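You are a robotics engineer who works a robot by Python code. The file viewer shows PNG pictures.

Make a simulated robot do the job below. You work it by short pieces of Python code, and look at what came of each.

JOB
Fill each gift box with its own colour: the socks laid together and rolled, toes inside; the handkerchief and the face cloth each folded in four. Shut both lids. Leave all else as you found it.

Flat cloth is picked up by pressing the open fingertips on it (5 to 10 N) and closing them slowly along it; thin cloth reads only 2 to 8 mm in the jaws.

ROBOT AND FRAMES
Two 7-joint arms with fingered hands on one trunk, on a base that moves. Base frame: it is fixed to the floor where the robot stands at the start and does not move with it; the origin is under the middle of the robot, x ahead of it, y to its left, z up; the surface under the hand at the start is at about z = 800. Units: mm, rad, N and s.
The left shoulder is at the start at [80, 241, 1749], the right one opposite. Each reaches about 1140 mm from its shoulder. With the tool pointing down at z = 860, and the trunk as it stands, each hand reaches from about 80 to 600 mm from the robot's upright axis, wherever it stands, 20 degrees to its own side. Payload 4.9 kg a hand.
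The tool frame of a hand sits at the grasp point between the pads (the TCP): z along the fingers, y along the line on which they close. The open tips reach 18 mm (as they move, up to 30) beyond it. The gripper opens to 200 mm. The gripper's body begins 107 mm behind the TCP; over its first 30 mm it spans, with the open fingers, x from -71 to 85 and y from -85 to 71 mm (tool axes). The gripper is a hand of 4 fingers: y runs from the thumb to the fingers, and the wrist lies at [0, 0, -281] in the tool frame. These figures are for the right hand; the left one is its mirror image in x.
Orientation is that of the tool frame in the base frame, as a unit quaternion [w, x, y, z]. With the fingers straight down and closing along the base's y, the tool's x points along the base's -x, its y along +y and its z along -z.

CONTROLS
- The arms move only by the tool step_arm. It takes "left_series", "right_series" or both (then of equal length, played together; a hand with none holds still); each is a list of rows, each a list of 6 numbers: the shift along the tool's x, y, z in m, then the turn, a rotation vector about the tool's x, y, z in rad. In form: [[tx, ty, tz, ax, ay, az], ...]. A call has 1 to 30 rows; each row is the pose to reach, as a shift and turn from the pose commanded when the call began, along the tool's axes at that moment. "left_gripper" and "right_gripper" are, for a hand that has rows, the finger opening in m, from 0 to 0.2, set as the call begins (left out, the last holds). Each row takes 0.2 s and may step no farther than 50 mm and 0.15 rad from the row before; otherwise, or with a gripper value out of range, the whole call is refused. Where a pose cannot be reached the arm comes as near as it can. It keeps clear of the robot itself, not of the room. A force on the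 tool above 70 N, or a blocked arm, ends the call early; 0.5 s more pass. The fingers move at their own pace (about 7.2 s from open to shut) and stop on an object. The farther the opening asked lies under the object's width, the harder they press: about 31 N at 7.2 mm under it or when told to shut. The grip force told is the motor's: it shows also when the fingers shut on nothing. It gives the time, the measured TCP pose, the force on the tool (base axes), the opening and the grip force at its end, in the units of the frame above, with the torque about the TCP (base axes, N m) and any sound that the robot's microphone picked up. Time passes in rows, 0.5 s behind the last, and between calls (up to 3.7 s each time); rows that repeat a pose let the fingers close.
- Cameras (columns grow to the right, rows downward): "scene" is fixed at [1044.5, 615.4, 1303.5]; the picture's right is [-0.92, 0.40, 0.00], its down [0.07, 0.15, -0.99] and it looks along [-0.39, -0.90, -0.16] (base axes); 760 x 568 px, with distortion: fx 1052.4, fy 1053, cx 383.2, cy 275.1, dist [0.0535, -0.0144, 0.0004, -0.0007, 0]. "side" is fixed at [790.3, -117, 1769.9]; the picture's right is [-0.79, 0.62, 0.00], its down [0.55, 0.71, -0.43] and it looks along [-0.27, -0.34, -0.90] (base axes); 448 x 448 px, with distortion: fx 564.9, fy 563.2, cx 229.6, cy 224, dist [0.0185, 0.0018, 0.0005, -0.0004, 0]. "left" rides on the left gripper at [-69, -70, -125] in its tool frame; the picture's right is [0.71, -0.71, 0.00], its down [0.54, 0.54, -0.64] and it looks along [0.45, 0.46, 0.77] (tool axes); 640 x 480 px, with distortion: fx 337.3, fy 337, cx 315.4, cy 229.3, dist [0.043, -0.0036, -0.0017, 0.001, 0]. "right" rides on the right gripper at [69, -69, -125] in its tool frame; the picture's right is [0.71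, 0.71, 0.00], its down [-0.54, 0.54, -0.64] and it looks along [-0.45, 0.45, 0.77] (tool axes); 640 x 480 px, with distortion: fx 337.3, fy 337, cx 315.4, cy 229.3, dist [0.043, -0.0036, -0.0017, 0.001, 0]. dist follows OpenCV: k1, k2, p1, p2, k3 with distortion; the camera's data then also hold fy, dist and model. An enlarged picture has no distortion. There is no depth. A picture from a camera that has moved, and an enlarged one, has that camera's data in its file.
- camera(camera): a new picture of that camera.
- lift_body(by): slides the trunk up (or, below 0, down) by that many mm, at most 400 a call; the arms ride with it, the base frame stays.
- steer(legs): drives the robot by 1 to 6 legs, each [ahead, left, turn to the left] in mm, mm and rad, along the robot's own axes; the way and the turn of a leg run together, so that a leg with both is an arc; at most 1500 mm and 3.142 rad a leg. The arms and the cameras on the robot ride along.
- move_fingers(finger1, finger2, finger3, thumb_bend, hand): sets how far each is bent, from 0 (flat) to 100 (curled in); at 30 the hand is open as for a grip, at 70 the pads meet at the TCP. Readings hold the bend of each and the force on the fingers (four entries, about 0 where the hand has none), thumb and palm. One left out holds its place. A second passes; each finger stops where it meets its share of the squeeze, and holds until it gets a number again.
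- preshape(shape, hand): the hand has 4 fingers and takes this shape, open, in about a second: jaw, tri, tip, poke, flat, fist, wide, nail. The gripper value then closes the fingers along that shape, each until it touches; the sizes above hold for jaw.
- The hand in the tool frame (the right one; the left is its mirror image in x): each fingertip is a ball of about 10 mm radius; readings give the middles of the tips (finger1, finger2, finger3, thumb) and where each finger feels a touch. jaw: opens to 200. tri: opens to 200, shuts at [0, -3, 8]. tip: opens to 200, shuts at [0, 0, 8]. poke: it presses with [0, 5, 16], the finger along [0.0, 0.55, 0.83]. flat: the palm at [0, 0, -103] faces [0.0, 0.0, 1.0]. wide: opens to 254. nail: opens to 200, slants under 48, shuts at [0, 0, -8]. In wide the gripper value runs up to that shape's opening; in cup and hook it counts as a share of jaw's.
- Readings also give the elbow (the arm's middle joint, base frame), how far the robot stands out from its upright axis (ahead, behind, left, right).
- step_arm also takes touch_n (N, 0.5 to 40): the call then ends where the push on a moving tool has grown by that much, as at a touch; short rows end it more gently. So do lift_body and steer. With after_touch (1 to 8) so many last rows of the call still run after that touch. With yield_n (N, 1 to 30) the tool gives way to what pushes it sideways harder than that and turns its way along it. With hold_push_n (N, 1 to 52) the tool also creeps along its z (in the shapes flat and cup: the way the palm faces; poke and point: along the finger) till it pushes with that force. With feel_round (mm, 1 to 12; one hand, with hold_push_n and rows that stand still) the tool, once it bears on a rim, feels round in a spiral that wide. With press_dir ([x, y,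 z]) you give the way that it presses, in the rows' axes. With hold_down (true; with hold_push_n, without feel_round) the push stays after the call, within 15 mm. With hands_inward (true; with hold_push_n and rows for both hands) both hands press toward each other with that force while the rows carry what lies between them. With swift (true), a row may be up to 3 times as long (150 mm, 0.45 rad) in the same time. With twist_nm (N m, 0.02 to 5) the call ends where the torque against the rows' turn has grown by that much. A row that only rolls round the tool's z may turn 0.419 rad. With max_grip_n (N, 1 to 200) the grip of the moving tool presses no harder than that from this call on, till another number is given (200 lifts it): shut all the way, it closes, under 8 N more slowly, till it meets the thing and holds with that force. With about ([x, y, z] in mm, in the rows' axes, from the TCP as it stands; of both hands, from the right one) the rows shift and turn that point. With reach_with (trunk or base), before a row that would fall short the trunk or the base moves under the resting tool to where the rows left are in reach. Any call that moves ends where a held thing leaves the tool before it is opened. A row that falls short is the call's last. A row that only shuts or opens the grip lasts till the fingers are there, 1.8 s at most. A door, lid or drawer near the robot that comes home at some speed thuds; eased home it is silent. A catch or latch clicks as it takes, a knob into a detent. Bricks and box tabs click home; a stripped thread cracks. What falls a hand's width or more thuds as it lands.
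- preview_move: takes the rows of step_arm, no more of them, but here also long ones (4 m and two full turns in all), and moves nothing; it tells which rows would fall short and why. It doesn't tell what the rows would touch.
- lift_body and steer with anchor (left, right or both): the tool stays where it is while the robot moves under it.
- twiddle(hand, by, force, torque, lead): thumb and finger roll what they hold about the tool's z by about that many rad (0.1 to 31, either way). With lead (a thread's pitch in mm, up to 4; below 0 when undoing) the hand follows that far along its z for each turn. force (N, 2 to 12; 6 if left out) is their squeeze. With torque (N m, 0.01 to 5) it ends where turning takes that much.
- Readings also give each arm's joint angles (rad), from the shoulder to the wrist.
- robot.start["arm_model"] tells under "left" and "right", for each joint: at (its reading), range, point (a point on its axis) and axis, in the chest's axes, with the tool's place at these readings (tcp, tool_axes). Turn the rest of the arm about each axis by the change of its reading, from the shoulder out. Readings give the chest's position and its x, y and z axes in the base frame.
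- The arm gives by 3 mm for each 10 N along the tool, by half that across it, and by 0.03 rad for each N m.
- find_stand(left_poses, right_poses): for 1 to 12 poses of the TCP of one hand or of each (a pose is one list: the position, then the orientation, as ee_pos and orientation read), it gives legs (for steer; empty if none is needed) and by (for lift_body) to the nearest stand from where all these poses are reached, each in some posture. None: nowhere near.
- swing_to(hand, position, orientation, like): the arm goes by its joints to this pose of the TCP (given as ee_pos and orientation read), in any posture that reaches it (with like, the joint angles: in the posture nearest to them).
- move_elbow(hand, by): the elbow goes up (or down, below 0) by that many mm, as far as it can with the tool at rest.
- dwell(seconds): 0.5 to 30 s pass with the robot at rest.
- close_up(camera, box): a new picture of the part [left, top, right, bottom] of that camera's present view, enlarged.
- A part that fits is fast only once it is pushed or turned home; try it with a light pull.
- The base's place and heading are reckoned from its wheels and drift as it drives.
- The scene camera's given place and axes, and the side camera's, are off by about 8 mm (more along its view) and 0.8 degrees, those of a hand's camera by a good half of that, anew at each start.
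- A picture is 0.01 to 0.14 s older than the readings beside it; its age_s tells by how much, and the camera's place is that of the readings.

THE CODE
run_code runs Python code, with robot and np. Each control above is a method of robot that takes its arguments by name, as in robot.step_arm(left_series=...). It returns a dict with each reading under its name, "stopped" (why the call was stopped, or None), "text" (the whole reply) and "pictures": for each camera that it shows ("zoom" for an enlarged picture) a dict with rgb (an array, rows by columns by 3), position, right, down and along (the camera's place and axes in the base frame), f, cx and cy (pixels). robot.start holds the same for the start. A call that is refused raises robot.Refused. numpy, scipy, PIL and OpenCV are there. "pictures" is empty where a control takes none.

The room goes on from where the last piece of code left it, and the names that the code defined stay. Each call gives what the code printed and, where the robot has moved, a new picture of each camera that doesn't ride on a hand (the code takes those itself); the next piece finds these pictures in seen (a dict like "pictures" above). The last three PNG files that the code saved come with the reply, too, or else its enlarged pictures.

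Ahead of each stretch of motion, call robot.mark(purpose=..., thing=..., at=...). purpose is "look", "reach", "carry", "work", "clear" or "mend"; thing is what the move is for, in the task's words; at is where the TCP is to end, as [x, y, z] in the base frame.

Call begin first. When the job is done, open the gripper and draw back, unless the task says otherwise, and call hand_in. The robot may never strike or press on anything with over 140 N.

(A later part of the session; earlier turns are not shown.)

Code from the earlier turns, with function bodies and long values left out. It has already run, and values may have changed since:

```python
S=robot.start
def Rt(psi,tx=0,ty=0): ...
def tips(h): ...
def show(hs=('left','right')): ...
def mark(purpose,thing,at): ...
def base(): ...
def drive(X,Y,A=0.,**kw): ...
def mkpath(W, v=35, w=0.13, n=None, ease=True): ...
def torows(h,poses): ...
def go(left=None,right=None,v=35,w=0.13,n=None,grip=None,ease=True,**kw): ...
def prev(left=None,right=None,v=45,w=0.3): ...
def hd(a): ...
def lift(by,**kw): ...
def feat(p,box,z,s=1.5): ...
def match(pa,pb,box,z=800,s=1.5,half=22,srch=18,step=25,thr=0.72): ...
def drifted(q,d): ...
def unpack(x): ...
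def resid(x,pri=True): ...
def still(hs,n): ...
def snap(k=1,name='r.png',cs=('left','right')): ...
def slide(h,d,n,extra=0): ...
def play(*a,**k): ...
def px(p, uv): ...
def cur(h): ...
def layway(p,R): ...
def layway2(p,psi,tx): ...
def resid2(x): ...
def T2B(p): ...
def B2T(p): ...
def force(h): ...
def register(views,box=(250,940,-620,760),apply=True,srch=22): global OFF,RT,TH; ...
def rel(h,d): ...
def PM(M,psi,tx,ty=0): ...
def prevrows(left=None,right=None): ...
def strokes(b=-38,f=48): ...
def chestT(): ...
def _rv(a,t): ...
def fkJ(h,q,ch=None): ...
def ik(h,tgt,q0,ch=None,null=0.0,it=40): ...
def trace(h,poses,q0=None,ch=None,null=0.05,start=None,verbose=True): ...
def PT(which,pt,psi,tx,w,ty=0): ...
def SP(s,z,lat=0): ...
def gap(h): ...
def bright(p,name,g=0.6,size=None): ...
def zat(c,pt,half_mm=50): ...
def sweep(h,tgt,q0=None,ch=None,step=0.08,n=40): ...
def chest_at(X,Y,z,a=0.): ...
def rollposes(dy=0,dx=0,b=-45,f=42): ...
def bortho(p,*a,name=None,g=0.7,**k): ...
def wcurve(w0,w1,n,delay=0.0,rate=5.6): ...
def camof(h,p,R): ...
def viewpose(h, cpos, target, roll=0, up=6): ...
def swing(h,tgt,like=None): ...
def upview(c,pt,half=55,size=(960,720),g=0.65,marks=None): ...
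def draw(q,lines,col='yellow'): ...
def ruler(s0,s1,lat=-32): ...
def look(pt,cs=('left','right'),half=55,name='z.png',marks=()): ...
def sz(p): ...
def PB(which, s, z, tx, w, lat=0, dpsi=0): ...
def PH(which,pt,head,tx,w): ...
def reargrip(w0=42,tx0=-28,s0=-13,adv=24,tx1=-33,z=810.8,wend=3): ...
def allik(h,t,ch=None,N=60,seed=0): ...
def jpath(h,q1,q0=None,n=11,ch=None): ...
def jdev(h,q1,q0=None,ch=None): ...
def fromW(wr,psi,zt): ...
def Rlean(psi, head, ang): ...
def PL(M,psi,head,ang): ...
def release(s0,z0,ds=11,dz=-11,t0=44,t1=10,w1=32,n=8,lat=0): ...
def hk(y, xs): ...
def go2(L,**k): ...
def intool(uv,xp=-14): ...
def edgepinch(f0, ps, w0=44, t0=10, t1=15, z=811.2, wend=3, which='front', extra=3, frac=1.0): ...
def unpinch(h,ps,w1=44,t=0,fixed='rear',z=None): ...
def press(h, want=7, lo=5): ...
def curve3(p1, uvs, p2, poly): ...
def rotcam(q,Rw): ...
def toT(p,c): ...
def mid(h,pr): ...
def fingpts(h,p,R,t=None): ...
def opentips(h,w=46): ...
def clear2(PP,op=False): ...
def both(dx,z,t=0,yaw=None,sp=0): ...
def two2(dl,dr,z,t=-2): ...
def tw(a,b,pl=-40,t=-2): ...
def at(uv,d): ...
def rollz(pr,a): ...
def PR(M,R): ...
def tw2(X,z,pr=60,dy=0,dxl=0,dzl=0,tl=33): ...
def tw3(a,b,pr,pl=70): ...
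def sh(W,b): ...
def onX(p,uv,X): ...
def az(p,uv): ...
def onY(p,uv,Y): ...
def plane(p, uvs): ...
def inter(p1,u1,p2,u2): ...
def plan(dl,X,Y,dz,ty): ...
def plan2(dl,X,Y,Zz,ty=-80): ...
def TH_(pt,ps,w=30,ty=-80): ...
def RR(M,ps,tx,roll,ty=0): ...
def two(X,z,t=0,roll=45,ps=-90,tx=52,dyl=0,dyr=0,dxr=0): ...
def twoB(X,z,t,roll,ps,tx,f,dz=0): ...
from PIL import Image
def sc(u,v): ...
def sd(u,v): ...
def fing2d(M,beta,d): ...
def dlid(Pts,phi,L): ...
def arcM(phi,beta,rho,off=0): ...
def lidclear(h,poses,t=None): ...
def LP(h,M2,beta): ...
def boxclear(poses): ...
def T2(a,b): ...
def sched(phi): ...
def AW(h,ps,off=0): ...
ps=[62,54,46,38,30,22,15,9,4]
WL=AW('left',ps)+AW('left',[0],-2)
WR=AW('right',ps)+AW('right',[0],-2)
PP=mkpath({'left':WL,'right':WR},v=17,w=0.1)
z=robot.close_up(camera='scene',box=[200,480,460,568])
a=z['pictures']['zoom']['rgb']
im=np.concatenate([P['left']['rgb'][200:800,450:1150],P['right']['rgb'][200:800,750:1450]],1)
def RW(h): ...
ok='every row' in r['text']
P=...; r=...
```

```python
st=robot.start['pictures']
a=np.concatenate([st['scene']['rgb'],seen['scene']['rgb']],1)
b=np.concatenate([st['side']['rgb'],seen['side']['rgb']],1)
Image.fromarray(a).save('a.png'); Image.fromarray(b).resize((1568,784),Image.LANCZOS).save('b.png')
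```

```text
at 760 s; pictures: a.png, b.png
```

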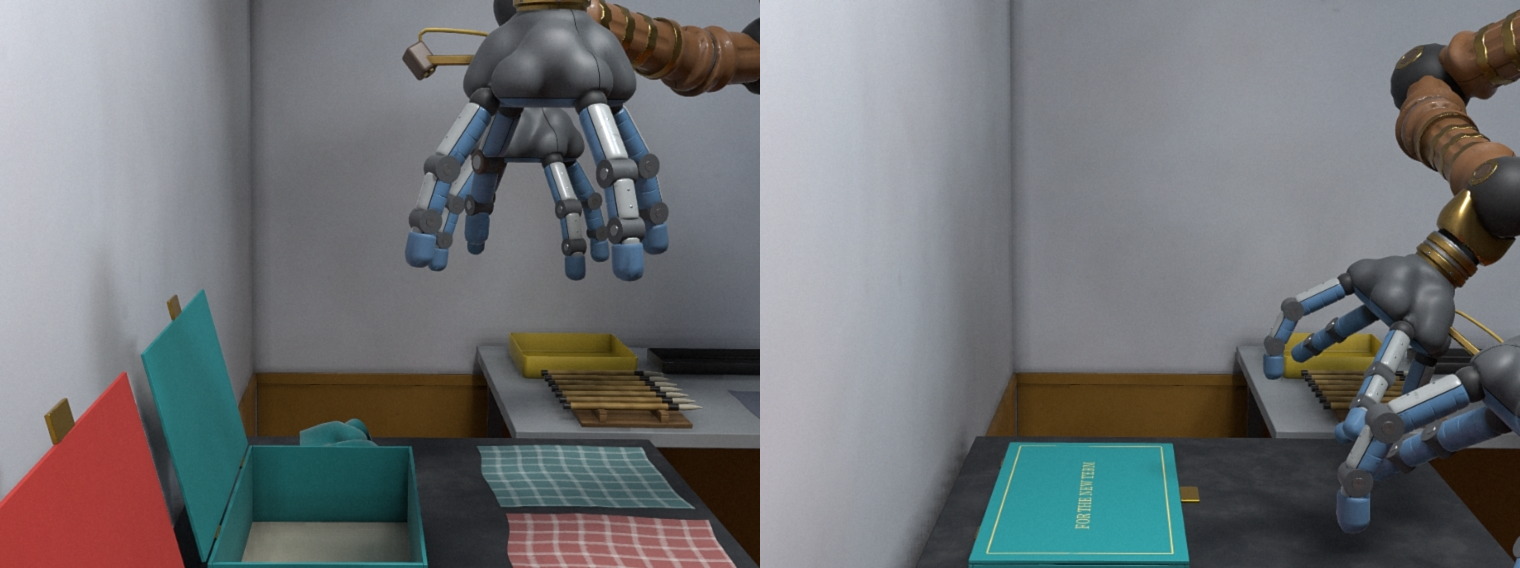

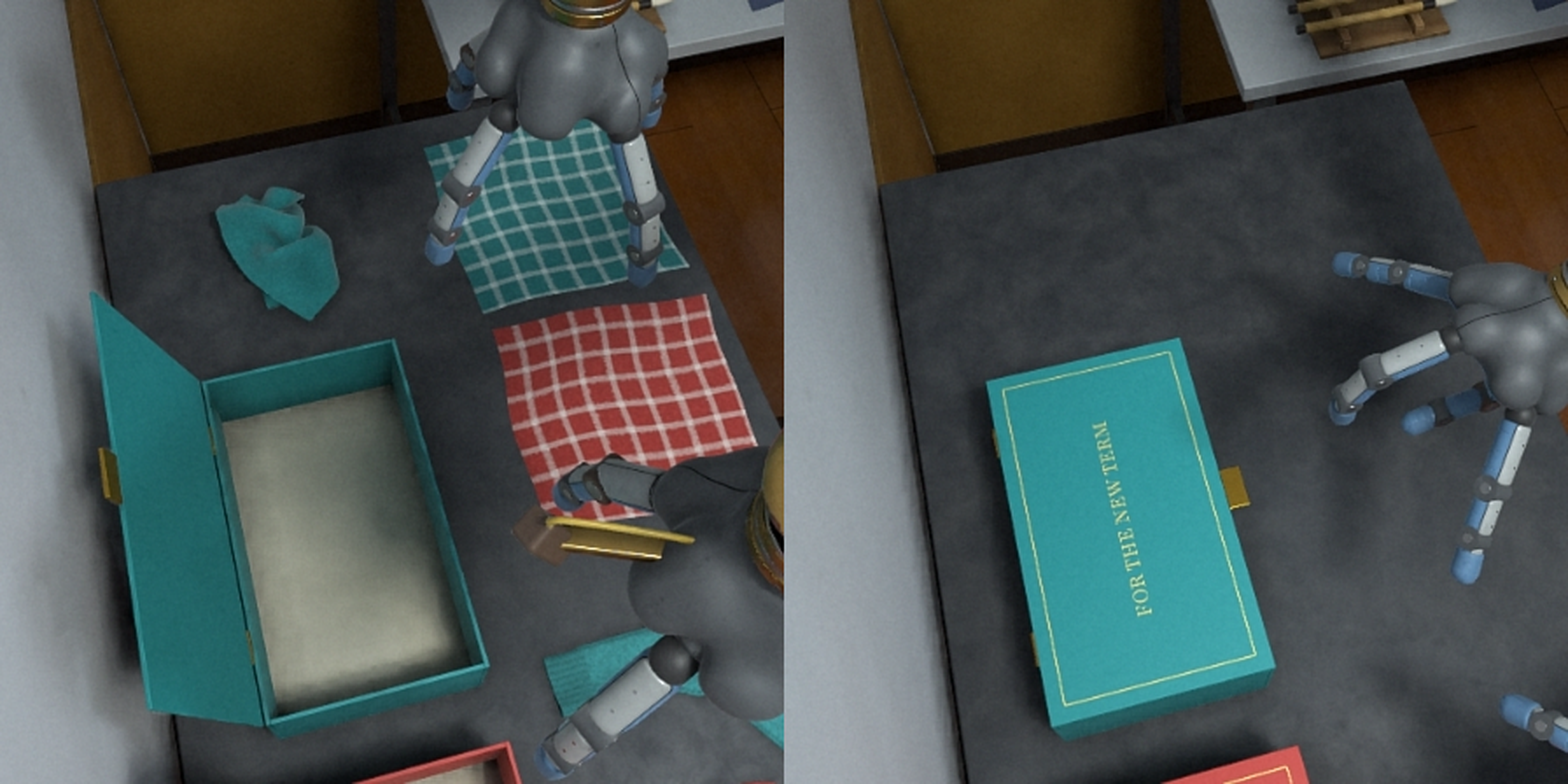

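Request:
hand_in()

```text
Handed in.
```

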